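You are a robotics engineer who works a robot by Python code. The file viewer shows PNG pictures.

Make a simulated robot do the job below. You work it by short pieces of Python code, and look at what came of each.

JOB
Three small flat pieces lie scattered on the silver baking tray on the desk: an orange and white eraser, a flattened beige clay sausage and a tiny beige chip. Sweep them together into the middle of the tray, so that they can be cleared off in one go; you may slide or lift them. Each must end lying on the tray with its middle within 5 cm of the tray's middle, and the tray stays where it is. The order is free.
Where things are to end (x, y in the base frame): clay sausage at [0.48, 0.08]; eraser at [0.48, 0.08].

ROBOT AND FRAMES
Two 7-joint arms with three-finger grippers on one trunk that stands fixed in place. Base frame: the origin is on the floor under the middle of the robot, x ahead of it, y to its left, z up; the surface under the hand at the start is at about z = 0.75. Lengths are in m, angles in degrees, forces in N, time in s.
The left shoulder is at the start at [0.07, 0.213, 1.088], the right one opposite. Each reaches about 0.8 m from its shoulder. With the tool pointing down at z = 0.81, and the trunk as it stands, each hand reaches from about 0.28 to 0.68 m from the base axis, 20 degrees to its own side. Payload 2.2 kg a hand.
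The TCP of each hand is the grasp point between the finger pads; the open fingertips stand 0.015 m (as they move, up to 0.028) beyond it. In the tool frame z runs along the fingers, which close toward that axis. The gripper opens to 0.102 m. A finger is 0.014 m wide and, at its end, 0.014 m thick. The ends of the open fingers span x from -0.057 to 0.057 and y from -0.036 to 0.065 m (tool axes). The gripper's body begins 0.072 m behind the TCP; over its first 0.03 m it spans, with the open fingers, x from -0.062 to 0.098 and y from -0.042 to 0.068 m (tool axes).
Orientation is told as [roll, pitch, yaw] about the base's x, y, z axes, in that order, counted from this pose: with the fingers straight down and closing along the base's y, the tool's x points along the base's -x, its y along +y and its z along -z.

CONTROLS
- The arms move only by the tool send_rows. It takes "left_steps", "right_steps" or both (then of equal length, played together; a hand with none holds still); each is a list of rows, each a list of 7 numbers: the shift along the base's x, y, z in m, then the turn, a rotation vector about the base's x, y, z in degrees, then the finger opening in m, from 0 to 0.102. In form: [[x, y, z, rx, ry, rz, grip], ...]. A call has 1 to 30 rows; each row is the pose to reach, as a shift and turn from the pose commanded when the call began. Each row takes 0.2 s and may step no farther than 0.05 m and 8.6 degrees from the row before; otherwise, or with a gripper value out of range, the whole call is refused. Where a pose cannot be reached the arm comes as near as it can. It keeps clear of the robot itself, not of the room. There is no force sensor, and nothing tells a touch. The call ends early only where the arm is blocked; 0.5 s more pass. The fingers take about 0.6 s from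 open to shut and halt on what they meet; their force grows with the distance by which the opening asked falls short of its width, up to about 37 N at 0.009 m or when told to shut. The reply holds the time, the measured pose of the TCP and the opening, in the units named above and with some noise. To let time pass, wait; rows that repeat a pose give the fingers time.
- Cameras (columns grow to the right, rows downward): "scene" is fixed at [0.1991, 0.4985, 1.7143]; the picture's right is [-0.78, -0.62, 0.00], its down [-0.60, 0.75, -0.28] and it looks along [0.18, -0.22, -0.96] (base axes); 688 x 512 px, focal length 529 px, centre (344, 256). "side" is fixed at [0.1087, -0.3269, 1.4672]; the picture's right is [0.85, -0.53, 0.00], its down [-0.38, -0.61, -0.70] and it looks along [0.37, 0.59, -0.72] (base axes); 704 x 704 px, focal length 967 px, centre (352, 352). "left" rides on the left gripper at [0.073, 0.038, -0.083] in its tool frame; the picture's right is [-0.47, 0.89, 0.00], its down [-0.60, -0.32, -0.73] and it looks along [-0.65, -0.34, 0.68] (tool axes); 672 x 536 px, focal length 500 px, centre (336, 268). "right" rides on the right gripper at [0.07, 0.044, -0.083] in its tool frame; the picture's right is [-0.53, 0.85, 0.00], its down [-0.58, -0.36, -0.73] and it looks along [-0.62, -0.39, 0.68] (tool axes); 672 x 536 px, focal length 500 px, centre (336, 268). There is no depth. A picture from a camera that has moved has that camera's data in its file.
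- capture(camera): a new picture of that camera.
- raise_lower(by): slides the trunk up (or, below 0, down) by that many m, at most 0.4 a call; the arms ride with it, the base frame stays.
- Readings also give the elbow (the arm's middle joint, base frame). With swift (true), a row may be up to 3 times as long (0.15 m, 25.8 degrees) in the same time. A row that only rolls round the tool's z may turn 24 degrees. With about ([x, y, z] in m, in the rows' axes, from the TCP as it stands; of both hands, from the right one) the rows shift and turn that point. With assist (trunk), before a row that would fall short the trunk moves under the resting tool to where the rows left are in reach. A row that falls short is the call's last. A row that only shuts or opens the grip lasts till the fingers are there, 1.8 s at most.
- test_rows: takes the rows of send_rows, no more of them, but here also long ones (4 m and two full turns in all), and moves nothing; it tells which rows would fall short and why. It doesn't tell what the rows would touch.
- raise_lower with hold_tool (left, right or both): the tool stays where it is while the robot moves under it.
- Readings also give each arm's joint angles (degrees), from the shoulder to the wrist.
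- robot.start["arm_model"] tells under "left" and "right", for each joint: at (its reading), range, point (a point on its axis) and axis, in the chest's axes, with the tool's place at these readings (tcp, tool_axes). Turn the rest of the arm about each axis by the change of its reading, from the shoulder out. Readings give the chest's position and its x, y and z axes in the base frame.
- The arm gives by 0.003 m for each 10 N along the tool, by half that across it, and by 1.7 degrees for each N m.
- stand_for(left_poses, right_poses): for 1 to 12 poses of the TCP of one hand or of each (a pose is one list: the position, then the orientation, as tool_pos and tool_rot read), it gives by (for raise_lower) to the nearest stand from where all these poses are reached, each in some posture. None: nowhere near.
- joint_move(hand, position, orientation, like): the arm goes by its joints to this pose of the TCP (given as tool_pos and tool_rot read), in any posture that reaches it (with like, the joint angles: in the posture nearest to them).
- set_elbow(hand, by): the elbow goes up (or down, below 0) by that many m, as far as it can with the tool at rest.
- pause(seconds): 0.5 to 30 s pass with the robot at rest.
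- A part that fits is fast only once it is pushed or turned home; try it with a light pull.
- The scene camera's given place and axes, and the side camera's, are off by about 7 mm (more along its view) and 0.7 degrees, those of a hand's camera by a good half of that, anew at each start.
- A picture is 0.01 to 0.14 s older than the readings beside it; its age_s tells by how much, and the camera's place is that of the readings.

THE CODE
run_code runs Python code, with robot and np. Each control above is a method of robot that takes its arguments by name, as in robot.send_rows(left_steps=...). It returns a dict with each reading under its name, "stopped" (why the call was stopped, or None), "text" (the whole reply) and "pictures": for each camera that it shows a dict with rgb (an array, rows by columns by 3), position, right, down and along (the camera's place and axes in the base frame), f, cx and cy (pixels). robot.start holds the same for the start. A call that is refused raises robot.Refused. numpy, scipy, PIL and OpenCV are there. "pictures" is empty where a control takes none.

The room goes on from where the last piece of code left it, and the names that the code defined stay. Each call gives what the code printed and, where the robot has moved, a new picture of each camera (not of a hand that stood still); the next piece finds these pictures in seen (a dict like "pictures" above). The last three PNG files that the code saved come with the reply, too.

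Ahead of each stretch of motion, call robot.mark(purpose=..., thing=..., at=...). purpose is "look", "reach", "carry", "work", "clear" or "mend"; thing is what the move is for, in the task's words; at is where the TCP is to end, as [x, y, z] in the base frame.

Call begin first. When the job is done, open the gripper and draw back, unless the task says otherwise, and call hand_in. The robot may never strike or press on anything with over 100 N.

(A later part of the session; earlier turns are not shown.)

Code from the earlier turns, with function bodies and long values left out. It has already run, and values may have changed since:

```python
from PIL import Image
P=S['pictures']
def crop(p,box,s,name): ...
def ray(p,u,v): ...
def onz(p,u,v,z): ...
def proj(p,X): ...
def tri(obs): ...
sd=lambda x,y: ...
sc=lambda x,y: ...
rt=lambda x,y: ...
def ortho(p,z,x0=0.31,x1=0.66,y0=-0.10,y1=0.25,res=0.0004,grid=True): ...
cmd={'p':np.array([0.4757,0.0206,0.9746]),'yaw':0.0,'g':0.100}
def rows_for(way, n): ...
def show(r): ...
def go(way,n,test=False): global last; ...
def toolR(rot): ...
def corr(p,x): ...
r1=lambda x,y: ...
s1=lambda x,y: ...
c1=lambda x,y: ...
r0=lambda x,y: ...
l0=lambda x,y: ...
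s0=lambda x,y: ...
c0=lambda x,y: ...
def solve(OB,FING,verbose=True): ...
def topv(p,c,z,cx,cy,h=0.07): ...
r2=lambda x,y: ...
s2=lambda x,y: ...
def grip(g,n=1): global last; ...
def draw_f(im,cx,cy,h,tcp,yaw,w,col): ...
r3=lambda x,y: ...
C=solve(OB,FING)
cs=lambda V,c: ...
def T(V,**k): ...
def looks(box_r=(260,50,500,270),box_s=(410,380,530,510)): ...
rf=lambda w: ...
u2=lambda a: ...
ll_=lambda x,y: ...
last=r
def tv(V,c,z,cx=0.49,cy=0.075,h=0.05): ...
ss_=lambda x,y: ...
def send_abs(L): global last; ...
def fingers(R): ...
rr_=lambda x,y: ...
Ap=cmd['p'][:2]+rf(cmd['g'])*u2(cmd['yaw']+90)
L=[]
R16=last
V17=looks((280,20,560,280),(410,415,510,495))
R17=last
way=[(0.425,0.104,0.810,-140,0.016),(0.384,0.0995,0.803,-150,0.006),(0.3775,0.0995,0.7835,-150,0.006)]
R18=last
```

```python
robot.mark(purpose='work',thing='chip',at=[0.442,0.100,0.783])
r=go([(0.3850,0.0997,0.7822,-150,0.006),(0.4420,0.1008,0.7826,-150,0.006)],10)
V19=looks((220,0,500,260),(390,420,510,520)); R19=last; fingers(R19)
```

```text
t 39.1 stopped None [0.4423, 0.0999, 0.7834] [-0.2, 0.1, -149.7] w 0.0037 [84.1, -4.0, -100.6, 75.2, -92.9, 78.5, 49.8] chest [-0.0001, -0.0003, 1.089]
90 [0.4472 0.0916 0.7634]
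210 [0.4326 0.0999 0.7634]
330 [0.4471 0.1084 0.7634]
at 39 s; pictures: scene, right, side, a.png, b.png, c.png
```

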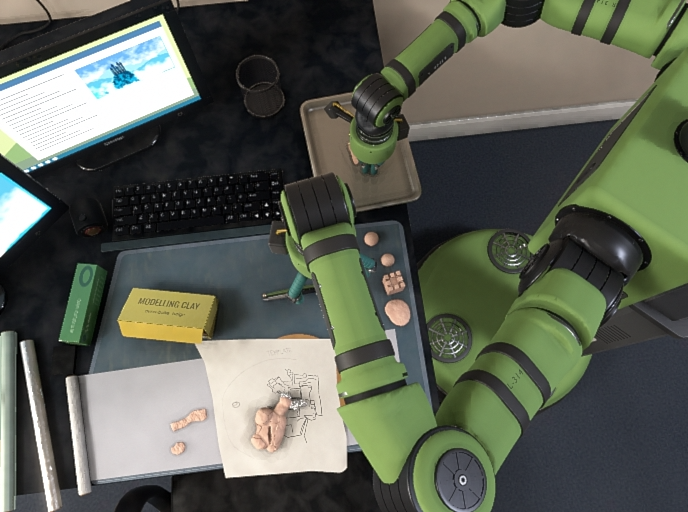

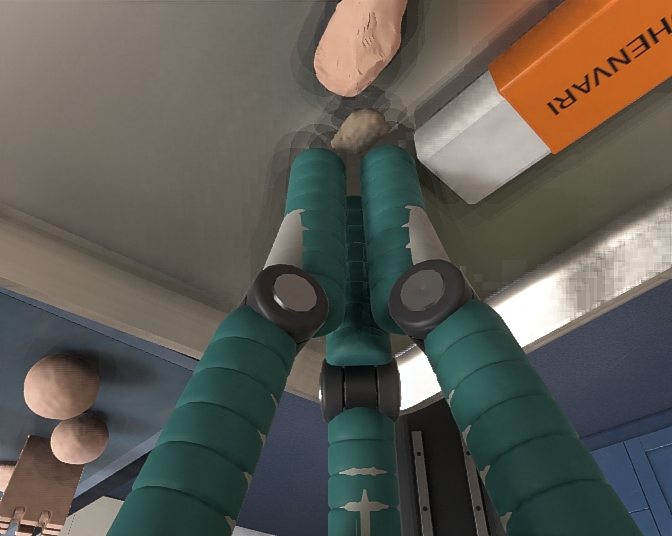

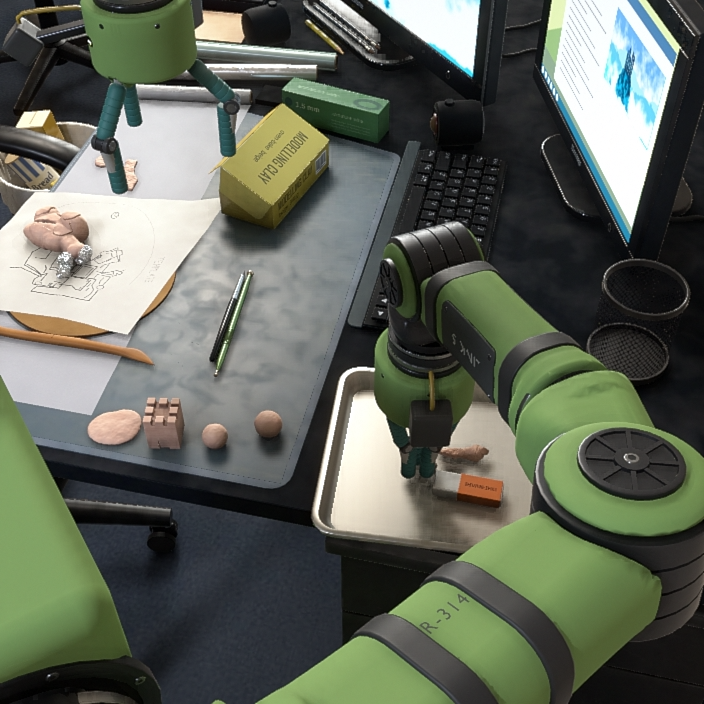

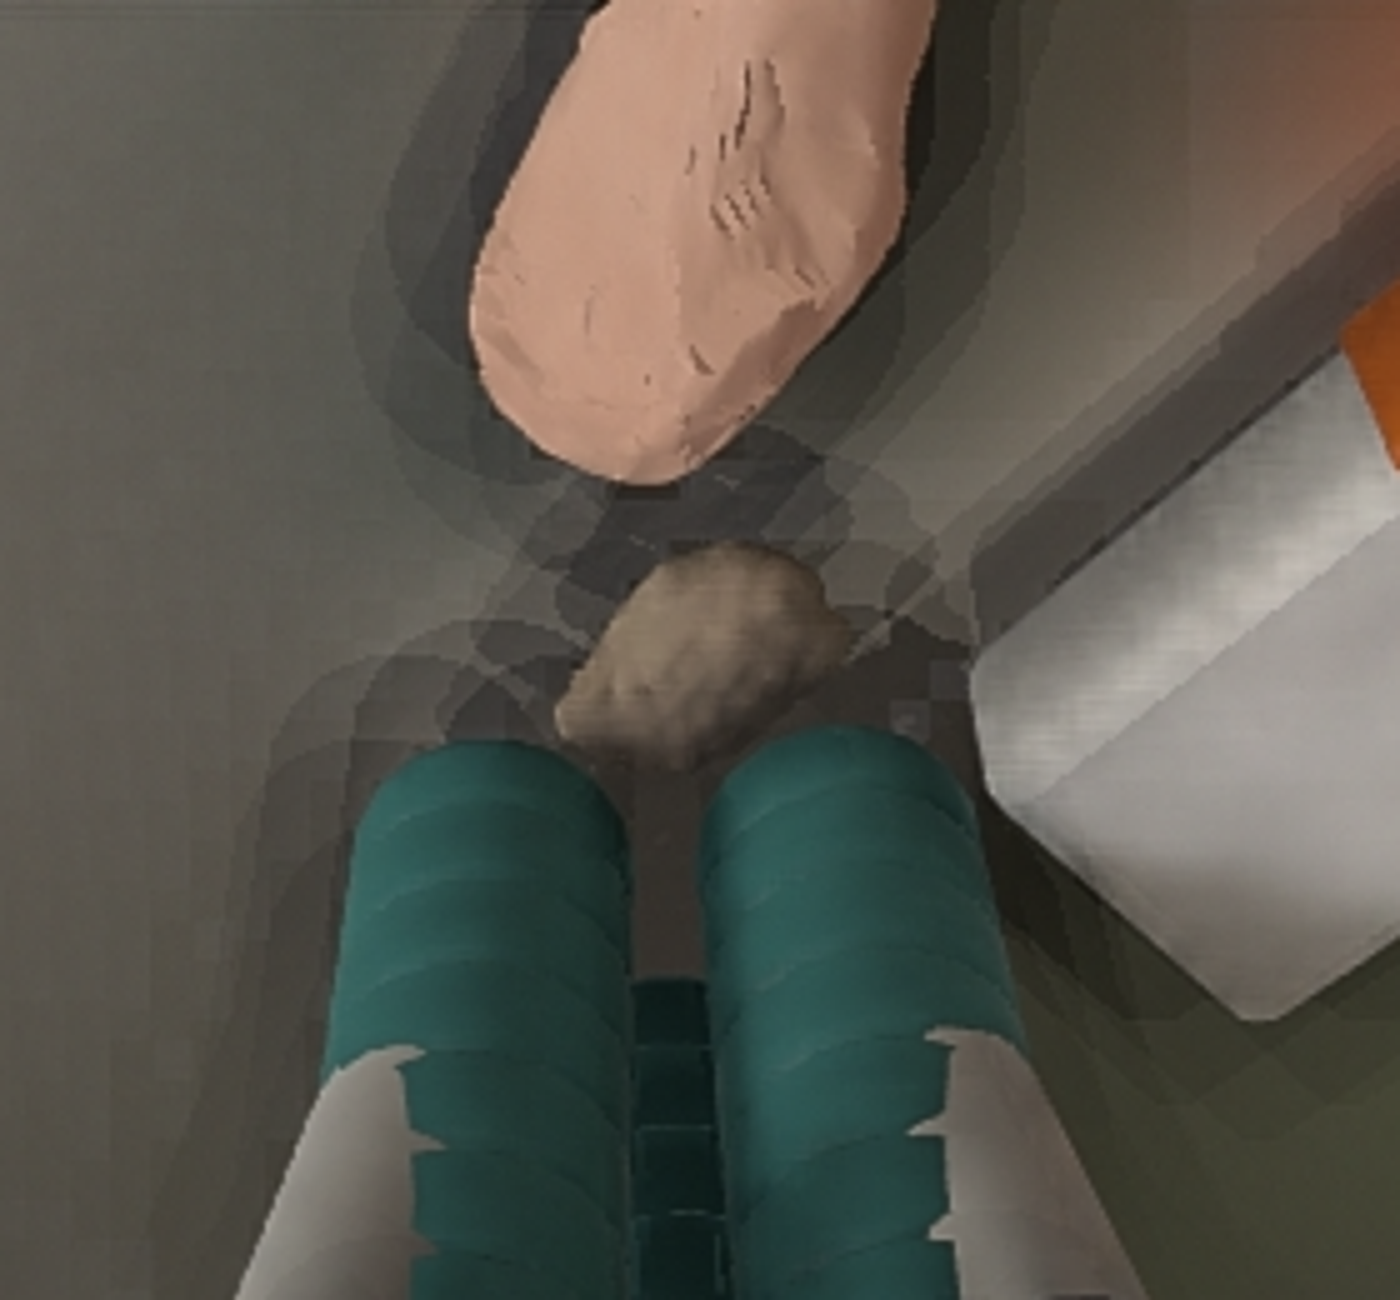

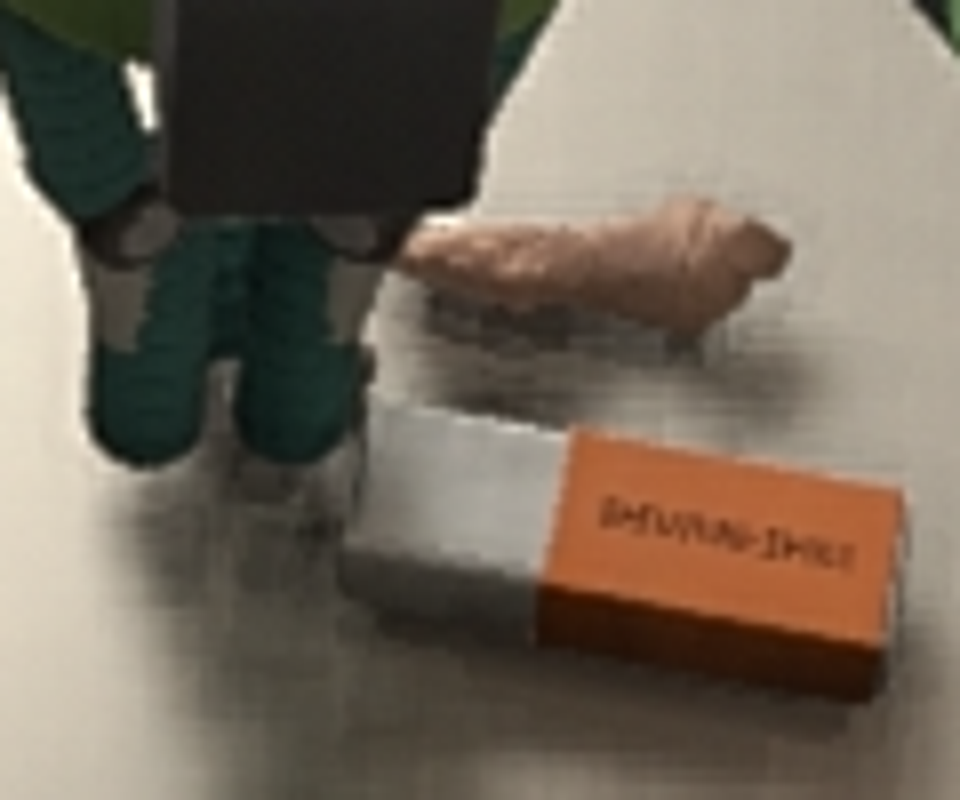

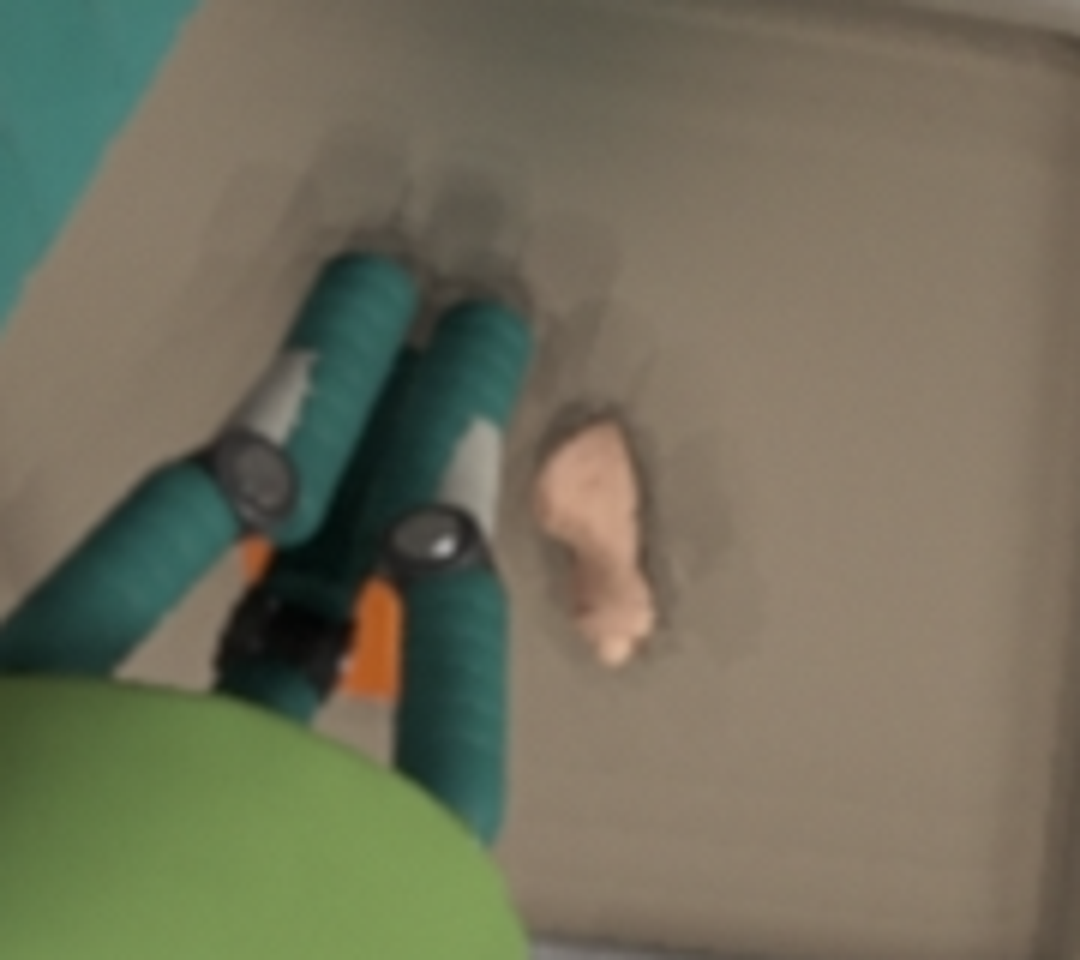

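```python
robot.mark(purpose='clear',thing='chip',at=[0.42,0.03,0.95])
way=[(0.4350,0.1020,0.789,-150,0.006),(0.4300,0.0990,0.820,-150,0.006),(0.424,0.065,0.89,-150,0.06),(0.42,0.03,0.95,-150,0.10)]
go(way,10,test=True)
r=go(way,10)
F={c:robot.capture(camera=c)['pictures'][c] for c in ('side','scene','left','right')}
Image.fromarray(np.hstack([tv(F,c,0.762,0.48,0.08,0.06) for c in ('side','scene','left')])).save('a.png')
crop(F['side'],(300,350,630,570),4,'b.png')
Image.fromarray(np.hstack([ortho(corr(P['scene'],C['scene']),0.773),ortho(corr(F['scene'],C['scene']),0.773)])).save('c.png')
```

```text
every row is in reach
t 41.8 stopped None [0.422, 0.0301, 0.9499] [-0.2, -0.1, -149.8] w 0.0978 [100.2, 11.2, -88.1, 95.0, -79.5, 92.8, 54.0] chest [-0.0002, -0.0004, 1.089]
at 42 s; pictures: scene, right, side, a.png, b.png, c.png
```

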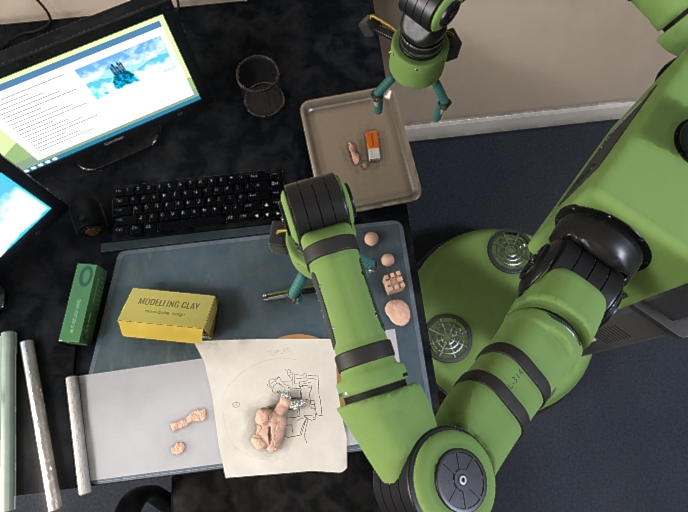

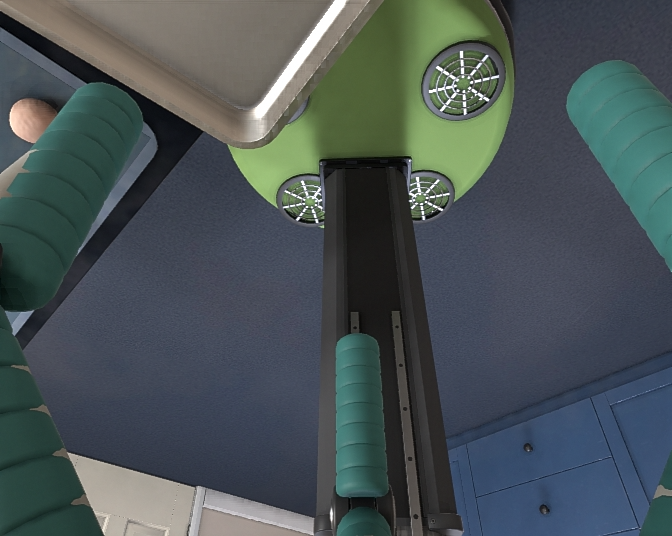

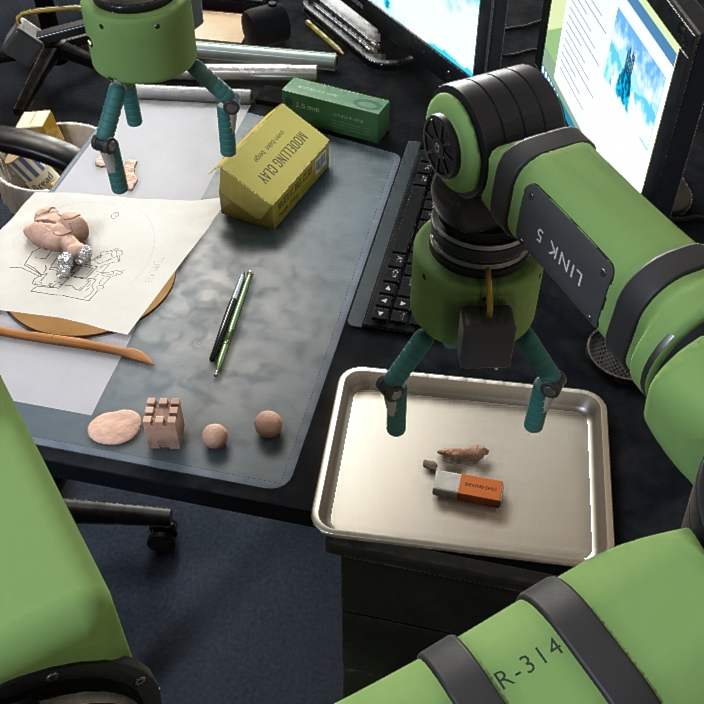

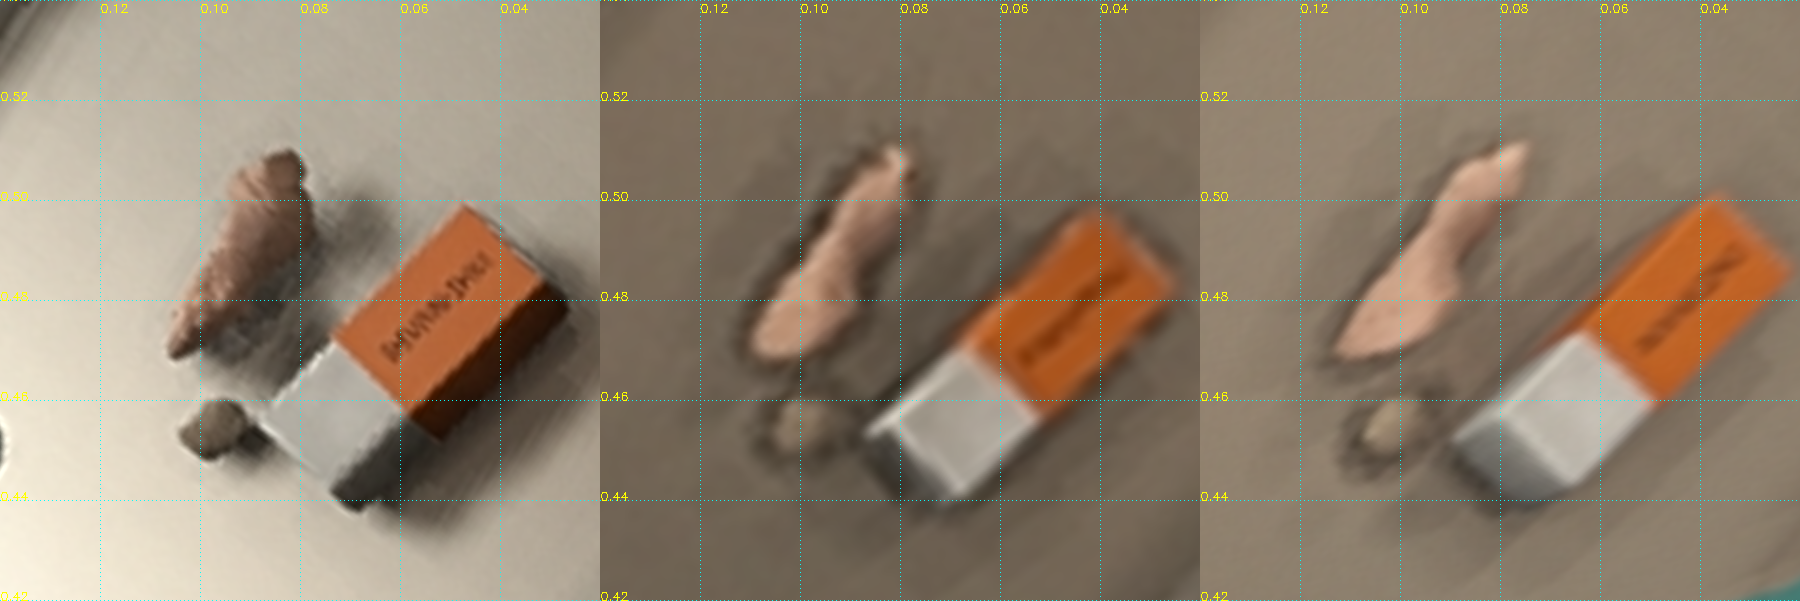

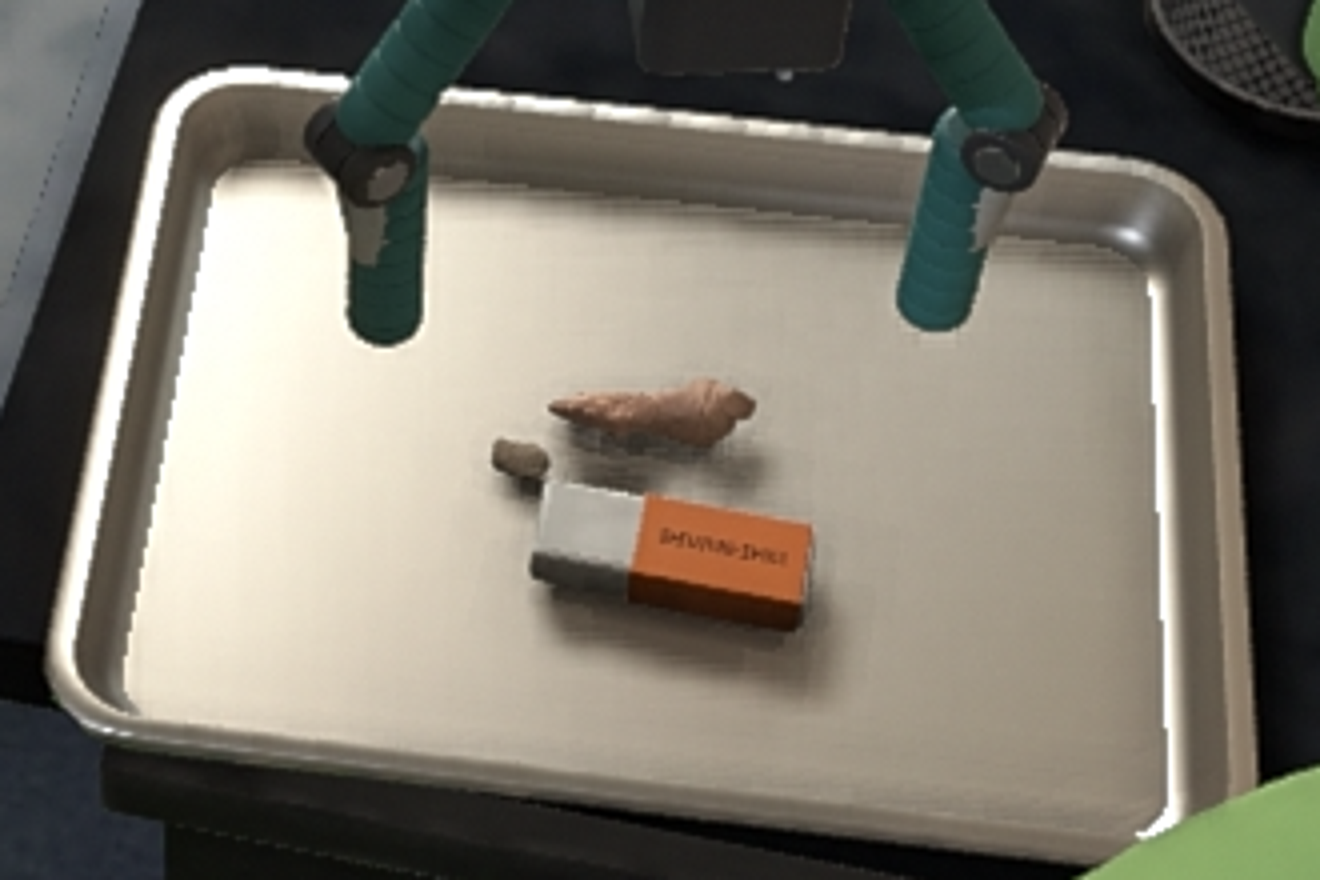

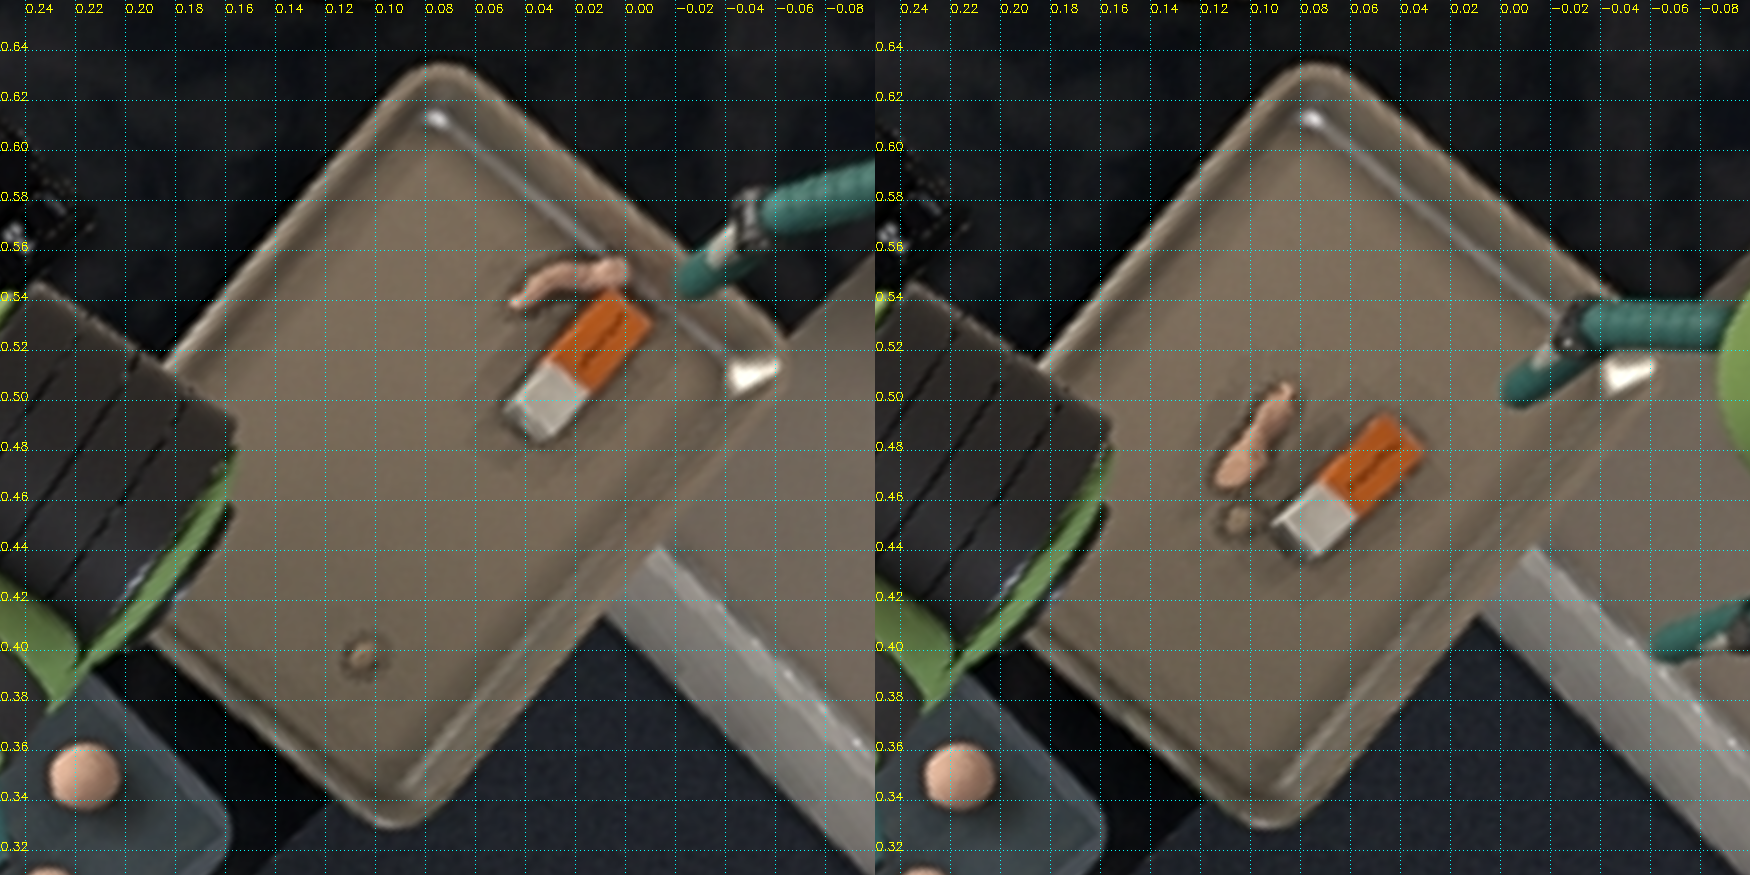

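Request:
hand_in()

```text
Handed in.
```

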